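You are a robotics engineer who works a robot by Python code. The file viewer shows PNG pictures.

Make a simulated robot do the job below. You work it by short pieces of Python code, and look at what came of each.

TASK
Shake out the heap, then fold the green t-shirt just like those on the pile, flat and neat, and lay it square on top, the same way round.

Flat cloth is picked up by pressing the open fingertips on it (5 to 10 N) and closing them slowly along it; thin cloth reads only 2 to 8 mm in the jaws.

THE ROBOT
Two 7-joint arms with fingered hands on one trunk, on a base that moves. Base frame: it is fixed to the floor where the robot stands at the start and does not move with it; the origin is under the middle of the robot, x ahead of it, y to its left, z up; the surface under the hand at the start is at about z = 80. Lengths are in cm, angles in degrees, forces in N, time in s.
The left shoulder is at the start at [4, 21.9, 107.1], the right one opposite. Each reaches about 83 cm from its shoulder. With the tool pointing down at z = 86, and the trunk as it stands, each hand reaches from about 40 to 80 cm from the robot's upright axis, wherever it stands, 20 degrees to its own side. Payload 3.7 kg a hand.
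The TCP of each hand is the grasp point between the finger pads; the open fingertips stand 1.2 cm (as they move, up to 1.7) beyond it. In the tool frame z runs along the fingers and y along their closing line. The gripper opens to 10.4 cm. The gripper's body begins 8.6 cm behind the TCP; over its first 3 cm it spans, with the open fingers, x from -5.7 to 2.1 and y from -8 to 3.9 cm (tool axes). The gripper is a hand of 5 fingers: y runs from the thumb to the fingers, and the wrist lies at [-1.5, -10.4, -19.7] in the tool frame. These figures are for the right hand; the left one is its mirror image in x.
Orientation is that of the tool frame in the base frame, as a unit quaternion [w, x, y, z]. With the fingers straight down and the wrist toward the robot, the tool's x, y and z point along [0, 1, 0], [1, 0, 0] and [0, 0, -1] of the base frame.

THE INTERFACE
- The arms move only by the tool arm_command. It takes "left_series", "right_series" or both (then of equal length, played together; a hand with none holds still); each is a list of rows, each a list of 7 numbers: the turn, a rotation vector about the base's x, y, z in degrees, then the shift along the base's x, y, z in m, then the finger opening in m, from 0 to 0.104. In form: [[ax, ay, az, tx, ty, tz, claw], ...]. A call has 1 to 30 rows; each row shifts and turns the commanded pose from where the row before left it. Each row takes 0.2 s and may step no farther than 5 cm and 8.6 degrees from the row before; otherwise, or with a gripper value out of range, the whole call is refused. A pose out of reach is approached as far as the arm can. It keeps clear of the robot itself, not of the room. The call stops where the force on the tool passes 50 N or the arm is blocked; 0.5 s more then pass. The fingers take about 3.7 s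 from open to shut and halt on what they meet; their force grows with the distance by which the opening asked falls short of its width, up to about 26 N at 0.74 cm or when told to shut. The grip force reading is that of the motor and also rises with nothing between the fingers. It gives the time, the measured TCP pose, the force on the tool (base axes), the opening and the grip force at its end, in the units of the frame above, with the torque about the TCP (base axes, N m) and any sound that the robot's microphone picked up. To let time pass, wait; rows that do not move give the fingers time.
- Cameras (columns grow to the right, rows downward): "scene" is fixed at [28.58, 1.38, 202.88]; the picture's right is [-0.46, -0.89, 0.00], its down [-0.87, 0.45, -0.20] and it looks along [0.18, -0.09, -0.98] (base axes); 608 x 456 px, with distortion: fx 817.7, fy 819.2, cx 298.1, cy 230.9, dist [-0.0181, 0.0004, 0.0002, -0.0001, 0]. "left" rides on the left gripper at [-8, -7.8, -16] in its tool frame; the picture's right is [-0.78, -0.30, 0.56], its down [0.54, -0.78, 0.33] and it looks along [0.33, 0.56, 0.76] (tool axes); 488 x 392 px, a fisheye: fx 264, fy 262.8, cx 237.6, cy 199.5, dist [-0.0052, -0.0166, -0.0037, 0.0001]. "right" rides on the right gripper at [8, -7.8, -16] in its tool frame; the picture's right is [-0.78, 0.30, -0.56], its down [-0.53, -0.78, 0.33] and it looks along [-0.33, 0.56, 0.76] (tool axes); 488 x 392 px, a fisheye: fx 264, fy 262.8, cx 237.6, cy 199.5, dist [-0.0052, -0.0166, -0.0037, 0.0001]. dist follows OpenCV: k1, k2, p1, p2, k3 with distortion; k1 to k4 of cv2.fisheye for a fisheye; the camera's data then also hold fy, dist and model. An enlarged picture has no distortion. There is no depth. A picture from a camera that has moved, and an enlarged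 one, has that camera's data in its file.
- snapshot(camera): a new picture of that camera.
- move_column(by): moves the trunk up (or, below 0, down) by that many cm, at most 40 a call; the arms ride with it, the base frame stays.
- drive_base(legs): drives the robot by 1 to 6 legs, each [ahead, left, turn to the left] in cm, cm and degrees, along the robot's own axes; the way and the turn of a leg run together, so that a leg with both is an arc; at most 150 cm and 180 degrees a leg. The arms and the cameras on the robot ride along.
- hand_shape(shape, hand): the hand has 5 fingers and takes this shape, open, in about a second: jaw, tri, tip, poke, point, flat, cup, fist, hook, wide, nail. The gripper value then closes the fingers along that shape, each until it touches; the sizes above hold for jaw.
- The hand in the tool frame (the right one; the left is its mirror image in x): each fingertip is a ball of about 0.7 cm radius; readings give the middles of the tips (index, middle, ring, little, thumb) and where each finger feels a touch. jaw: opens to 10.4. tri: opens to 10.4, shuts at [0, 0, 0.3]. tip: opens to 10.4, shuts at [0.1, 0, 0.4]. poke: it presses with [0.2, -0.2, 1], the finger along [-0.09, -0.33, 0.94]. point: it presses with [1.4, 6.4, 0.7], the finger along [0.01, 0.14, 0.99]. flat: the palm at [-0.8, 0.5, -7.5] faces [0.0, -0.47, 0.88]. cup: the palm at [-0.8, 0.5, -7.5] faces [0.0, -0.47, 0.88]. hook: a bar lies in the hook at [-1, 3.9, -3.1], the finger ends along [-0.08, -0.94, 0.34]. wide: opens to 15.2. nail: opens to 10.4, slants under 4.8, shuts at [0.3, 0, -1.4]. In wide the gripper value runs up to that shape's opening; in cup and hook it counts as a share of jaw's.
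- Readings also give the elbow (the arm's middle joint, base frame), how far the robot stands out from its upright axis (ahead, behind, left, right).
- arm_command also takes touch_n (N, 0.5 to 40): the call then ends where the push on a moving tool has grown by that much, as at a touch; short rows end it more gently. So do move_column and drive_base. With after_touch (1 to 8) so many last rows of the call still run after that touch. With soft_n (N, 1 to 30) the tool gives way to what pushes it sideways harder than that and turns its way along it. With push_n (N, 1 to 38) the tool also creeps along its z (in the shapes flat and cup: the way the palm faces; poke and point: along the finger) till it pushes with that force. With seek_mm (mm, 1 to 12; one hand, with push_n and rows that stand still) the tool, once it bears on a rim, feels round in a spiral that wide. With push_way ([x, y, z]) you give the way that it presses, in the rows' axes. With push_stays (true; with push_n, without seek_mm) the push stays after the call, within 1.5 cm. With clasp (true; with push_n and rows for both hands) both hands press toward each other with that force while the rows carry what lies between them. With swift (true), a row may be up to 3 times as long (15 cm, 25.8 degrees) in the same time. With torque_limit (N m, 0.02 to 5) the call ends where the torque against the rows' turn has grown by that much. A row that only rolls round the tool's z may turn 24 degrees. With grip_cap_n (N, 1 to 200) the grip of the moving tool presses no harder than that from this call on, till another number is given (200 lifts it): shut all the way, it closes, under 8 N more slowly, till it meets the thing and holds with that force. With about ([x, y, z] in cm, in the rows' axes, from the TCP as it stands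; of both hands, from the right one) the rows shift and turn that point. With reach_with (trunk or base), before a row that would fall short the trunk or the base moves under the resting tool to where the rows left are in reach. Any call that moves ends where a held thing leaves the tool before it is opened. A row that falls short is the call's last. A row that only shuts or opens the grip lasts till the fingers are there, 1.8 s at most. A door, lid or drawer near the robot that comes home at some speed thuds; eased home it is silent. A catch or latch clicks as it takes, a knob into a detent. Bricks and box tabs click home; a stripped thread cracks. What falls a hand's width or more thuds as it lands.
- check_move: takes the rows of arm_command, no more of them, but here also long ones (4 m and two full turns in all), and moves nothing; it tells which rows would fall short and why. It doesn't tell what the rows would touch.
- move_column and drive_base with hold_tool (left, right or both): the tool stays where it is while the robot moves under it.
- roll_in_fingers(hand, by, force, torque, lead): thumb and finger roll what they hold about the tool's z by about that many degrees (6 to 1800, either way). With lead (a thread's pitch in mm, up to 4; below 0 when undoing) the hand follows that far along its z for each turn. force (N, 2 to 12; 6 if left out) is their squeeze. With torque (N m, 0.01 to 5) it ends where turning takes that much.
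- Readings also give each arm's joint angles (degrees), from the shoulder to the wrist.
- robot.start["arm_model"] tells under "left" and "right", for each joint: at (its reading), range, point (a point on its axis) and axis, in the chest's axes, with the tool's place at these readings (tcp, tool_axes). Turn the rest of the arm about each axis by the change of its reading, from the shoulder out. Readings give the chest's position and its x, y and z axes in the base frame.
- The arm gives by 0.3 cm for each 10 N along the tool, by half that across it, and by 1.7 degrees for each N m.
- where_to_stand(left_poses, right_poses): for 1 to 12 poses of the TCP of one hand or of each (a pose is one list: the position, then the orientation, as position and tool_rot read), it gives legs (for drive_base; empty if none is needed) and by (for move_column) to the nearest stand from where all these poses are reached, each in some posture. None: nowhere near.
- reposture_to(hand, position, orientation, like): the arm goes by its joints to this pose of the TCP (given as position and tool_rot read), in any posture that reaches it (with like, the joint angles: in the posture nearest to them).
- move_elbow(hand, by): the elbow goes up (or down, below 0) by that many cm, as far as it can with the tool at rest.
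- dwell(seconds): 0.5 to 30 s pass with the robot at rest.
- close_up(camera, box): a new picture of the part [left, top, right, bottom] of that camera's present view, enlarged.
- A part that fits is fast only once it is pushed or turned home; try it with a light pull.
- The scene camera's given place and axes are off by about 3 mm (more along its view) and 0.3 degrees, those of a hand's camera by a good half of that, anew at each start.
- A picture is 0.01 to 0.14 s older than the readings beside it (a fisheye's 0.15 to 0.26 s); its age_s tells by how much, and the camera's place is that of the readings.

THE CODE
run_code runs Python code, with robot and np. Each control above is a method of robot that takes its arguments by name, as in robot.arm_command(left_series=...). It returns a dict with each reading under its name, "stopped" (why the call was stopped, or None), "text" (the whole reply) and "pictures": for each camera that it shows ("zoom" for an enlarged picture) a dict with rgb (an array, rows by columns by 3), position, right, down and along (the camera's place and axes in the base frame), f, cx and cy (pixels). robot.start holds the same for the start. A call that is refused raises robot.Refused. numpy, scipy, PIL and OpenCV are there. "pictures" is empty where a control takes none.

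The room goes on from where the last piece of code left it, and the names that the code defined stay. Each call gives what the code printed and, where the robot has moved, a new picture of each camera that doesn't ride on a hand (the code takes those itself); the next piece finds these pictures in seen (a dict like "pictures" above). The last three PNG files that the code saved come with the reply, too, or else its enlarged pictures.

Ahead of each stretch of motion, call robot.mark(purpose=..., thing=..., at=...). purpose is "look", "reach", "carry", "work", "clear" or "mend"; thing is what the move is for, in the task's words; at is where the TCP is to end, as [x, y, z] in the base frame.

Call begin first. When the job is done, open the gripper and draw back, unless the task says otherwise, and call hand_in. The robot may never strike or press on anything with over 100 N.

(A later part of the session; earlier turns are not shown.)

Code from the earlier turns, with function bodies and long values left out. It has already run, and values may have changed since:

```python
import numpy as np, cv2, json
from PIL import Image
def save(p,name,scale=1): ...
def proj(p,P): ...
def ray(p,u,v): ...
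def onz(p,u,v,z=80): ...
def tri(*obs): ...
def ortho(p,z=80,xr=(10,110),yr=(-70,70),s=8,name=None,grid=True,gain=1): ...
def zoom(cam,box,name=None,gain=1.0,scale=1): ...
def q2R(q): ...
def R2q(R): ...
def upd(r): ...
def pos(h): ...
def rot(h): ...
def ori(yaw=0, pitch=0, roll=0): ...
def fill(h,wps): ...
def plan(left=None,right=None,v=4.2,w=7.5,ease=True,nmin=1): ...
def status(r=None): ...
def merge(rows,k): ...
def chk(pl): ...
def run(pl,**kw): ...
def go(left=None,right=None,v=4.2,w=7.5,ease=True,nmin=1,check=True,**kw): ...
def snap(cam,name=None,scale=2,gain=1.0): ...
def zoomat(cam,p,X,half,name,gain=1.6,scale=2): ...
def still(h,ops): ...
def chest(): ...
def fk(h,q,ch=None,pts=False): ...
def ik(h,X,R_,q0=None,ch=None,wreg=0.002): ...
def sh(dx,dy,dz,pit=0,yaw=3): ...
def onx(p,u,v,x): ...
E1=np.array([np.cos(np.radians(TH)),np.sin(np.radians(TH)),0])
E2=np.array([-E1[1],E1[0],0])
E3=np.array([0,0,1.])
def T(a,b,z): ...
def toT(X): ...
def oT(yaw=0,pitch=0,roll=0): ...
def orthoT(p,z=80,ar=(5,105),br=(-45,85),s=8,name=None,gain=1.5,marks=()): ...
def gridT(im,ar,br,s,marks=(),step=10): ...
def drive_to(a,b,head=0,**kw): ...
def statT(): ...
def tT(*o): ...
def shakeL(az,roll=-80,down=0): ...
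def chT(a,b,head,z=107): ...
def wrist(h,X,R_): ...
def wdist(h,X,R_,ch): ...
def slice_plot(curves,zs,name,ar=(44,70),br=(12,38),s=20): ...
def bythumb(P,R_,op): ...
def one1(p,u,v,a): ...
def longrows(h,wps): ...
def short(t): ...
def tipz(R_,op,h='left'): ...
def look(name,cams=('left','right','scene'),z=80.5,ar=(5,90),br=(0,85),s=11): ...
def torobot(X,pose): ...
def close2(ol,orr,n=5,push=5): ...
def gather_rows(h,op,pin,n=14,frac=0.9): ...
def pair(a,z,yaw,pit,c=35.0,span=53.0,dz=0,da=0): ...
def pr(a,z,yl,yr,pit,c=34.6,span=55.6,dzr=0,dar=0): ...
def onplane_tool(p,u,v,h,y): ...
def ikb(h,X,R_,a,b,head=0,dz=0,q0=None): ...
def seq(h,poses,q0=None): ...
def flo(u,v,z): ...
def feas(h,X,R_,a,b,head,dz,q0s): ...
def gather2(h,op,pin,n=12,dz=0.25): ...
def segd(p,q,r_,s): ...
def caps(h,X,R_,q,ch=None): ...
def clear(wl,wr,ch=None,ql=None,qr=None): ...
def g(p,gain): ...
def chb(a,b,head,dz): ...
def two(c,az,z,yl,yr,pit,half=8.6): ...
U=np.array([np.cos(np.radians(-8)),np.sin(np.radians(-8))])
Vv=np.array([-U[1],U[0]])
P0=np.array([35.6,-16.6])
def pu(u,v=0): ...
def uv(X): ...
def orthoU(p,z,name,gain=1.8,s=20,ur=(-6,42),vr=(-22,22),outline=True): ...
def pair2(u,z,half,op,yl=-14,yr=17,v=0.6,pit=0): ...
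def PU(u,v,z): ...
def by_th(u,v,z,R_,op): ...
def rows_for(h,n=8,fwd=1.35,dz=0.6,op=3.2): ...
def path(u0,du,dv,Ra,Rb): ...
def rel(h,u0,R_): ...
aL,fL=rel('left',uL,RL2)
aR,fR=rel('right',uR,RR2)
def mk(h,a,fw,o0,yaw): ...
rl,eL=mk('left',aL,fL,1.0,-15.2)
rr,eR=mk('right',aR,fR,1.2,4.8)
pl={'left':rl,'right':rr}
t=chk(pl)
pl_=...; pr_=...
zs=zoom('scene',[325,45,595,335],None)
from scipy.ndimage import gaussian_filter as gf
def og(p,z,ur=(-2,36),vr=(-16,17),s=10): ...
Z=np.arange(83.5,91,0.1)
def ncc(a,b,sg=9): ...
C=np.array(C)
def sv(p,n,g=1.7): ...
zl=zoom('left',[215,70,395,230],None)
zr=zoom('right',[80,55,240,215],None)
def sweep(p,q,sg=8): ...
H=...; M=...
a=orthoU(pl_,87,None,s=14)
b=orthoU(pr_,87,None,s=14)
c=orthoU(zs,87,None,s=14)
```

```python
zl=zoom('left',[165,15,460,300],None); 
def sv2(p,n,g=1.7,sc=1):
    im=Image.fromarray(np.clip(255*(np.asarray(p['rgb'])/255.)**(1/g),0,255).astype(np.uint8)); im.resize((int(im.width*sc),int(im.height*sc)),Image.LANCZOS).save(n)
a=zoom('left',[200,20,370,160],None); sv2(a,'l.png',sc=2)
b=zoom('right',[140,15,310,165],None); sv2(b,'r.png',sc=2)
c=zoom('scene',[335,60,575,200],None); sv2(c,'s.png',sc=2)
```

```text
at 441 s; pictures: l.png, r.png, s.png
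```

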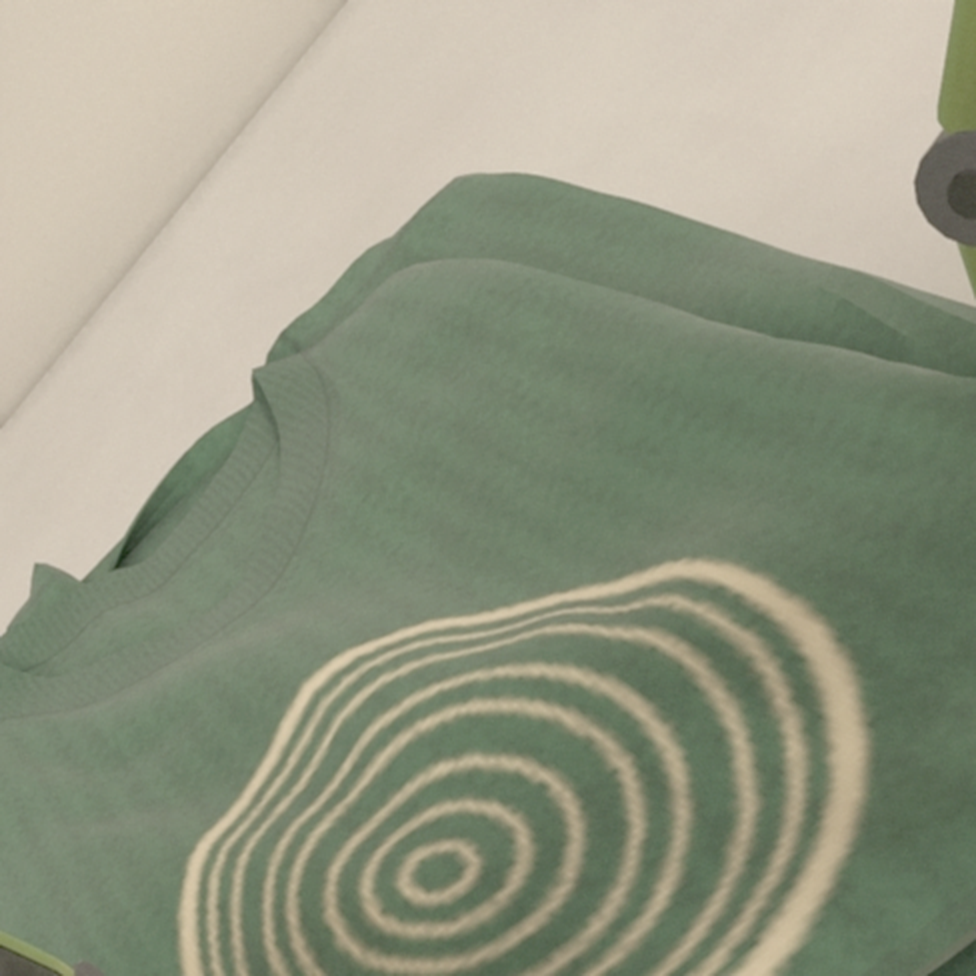

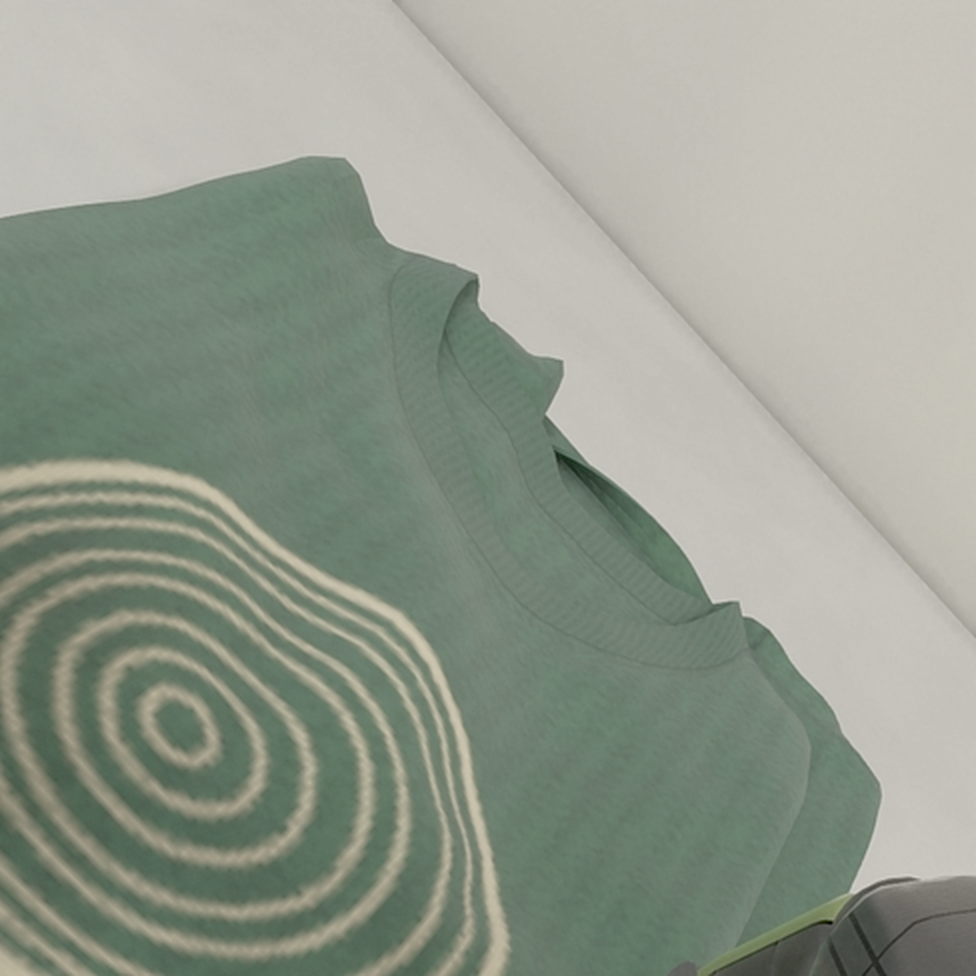

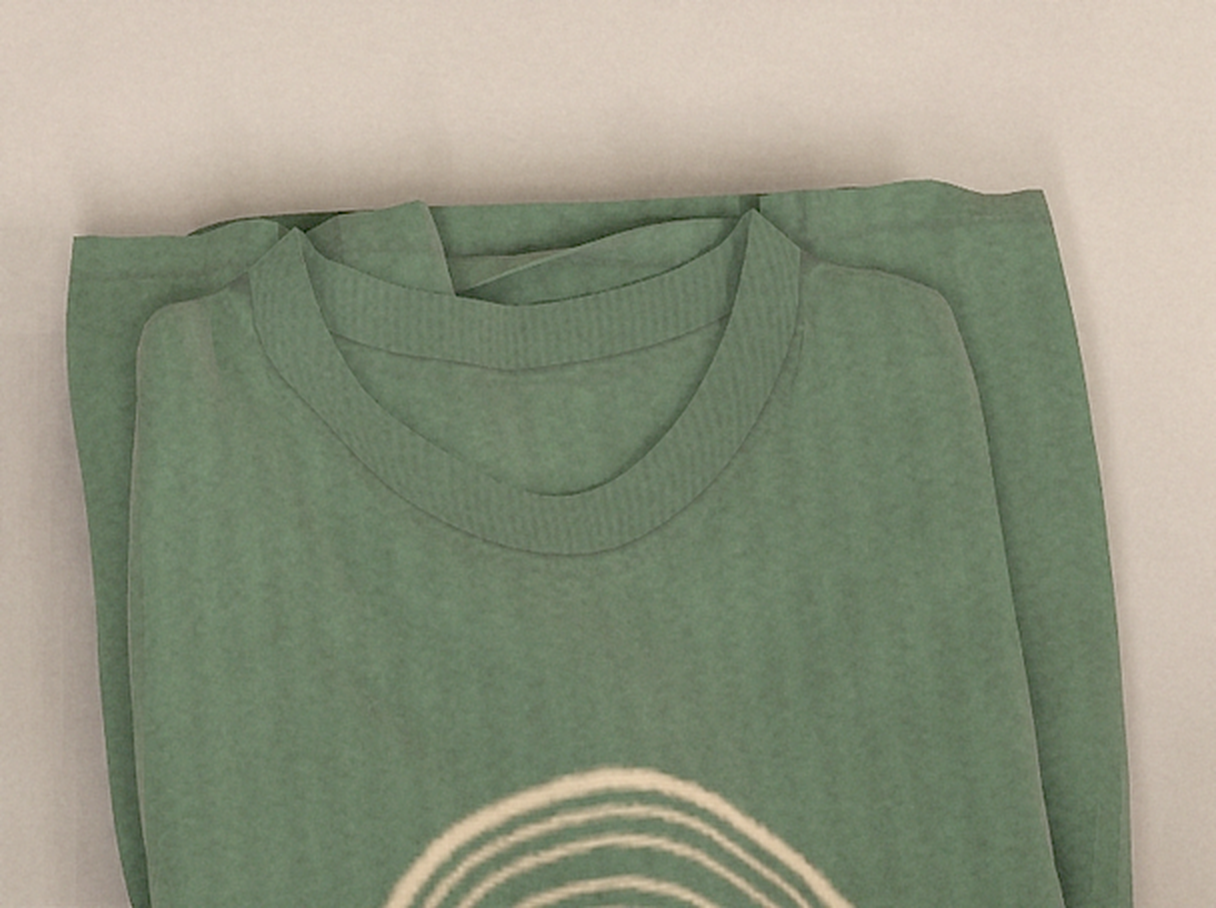

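```python
wl=[(PU(0.5,11,96),oT(-12,3),6),(PU(0,25,102),oT(-5,3),9)]
wr=[(PU(0.5,-13,96),oT(2,3),6),(PU(0,-24,102),oT(-3,3),9)]
clear(wl,wr)
pl=plan(wl,wr,v=3.2,w=6); t=chk(pl); print(t[:700])
if 'every row is in reach' in t:
    robot.mark(purpose='clear',thing='green t-shirt',at=[float(x) for x in wl[-1][0]])
    r=run(pl)
    print(r['stopped'],uv(pos('left')),uv(pos('right')),r['left_contact_force'],r['right_contact_force'],r['left_opening'],r['right_opening'])
    pl_=snap('left','l.png',gain=1.5); pr_=snap('right','r.png',gain=1.5)
    zs=zoom('scene',[325,45,595,335],None); _=orthoU(zs,85.8,'o.png')
```

```text
[38. -6. 96.] [ 34. -30.  96.] 0.0 0.0 [(np.float64(6.7), 'cam', 'cam'), (np.float64(13.6), 'cam', 'palm')] qL [ 45. 136. -81.] qR [ 47. 137.  67.]
[ 39.   8. 102.] [ 32. -40. 102.] 0.0 0.0 [(np.float64(29.8), 'cam', 'cam'), (np.float64(32.8), 'upper', 'upper')] qL [ 71. 134. -86.] qR [ 69. 134.  76.]
every row is in reach
left fingertips at the last pose, as now bent (base frame): [[41.9, -5.5, 101.7], [42.6, -3.9, 101.7], [43.2, -2.3, 102.1], [43.9, -1.1, 103.3], [37.3, -2.9, 101.6]]
right fingertips at the last pose, as now bent (base frame): [[21.2, -48.5, 101.7], [20.6, -50.1, 101.7], [20.0, -51.7, 102.1], [19.6, -53.1, 103.3], [16.1, -47.2, 101.6]]
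rows=9 wall=6.7
None [-1.00e-01  2.50e+01  1.02e+02] [-1.00e-01 -2.40e+01  1.02e+02] [-0.1, -0.2, 0.0] [-0.6, 0.1, -0.1] 8.9 8.98
at 444 s; pictures: scene, l.png, r.png, o.png
```

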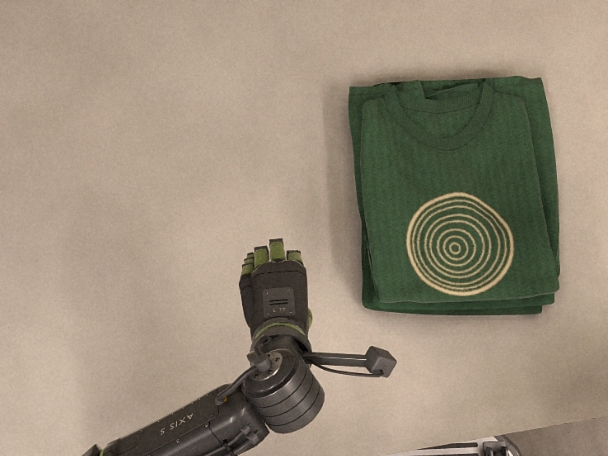

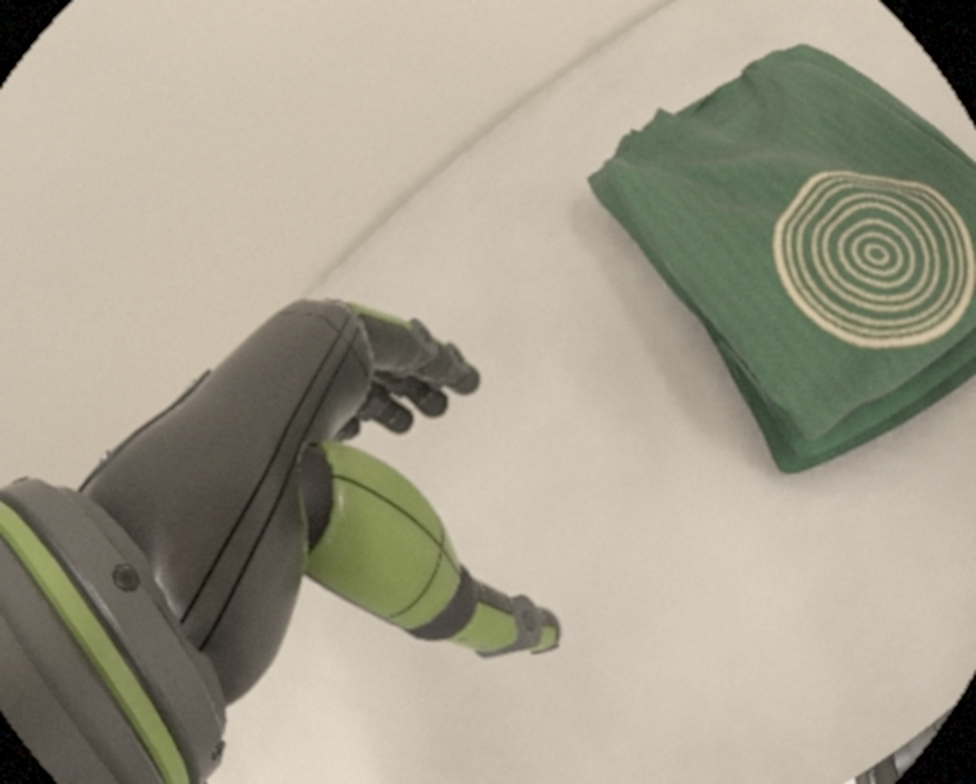

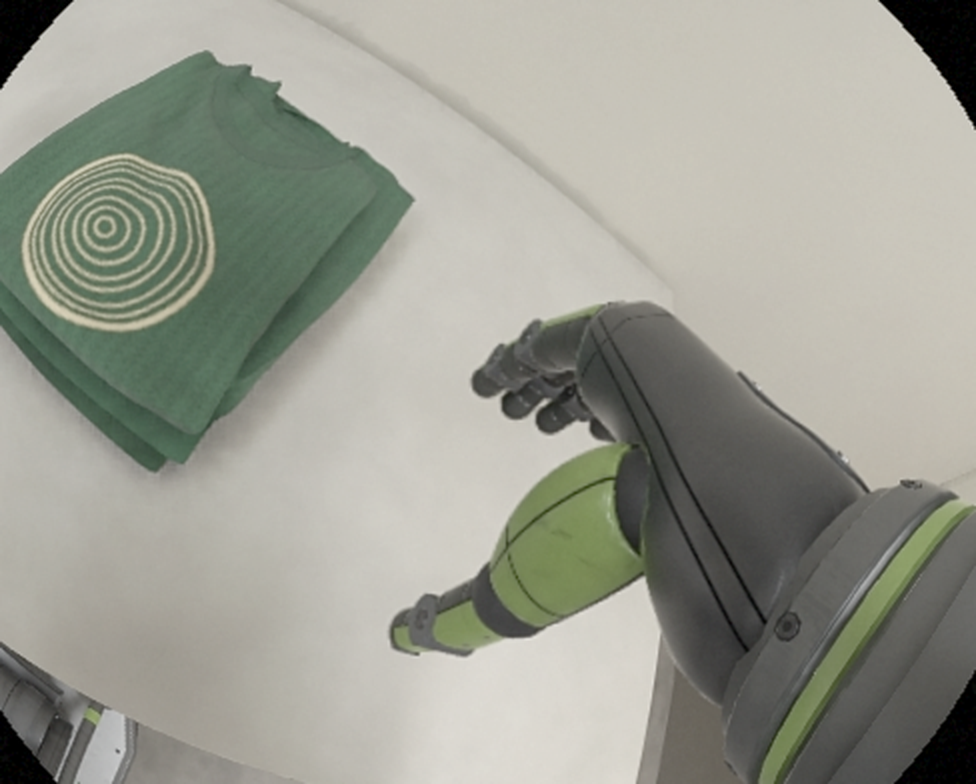

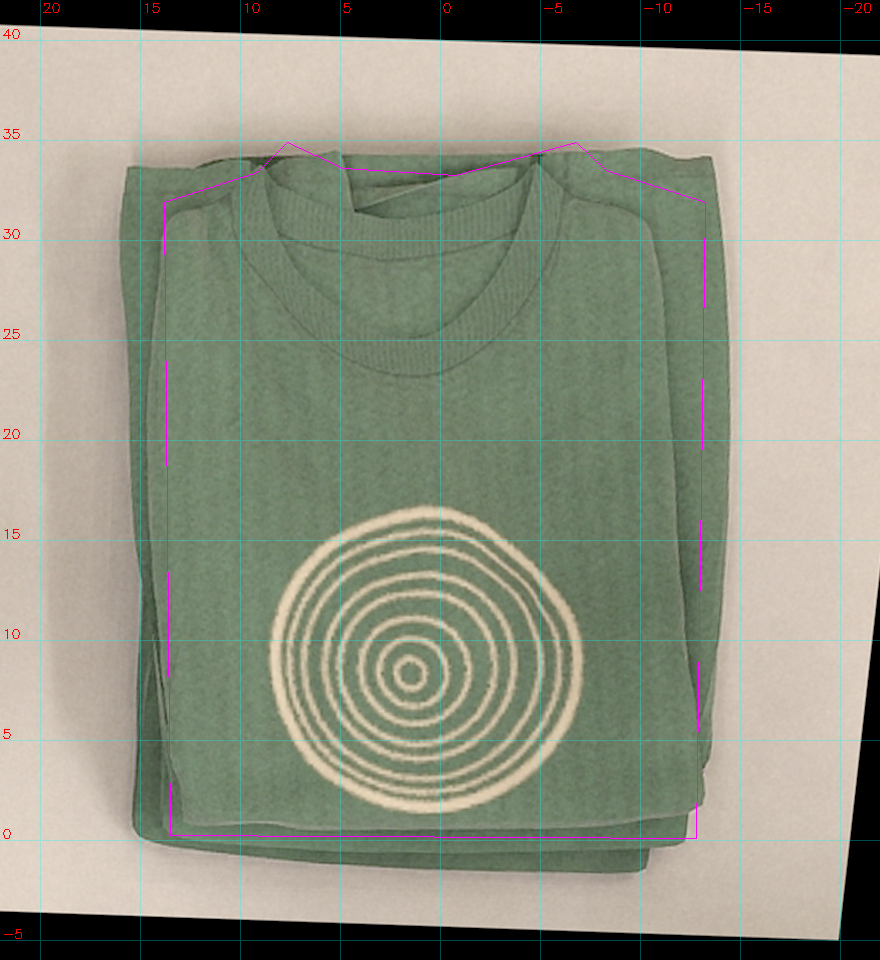

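```python
p0=robot.start['pictures']['scene']; p1=snap('scene')
a=orthoU(p0,84.3,None,s=16); b=orthoU(p1,85.8,None,s=16)
Image.fromarray(np.hstack([a,b])).save('cmp.png')
Image.fromarray(np.hstack([np.asarray(p0['rgb']).astype(np.uint8),np.asarray(p1['rgb']).astype(np.uint8)])).save('cmp2.png')
```

```text
at 444 s; pictures: cmp.png, cmp2.png
```

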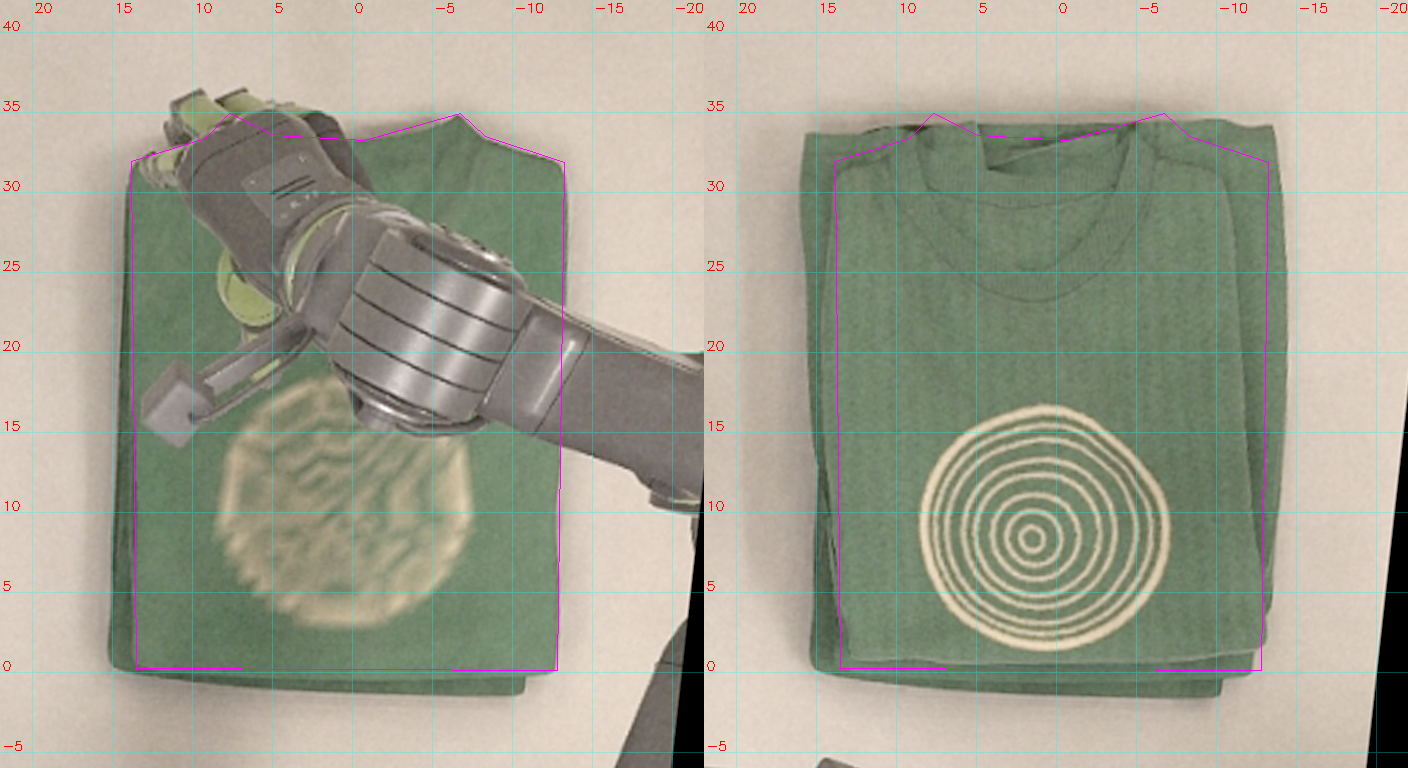

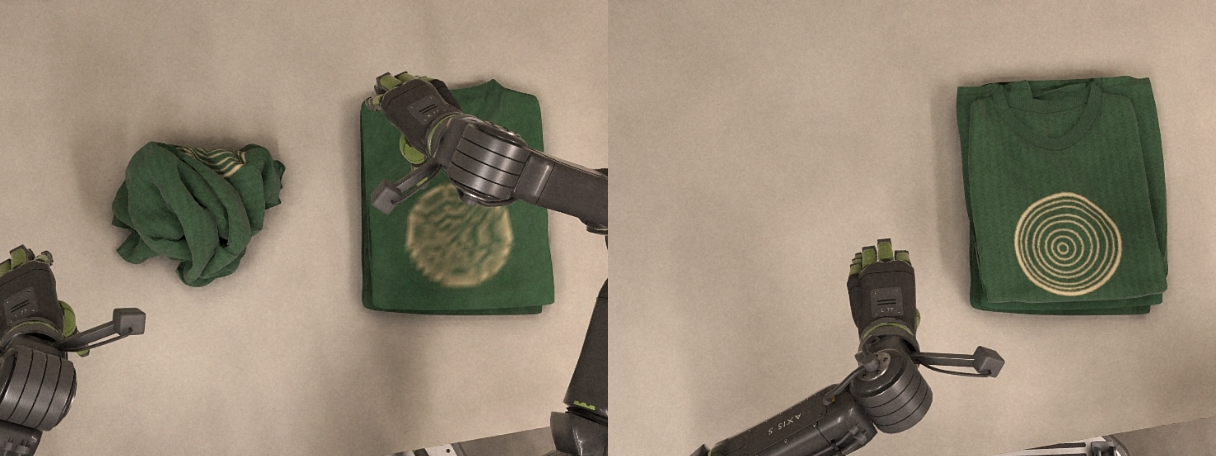

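Request:
hand_in()

```text
Handed in.
```

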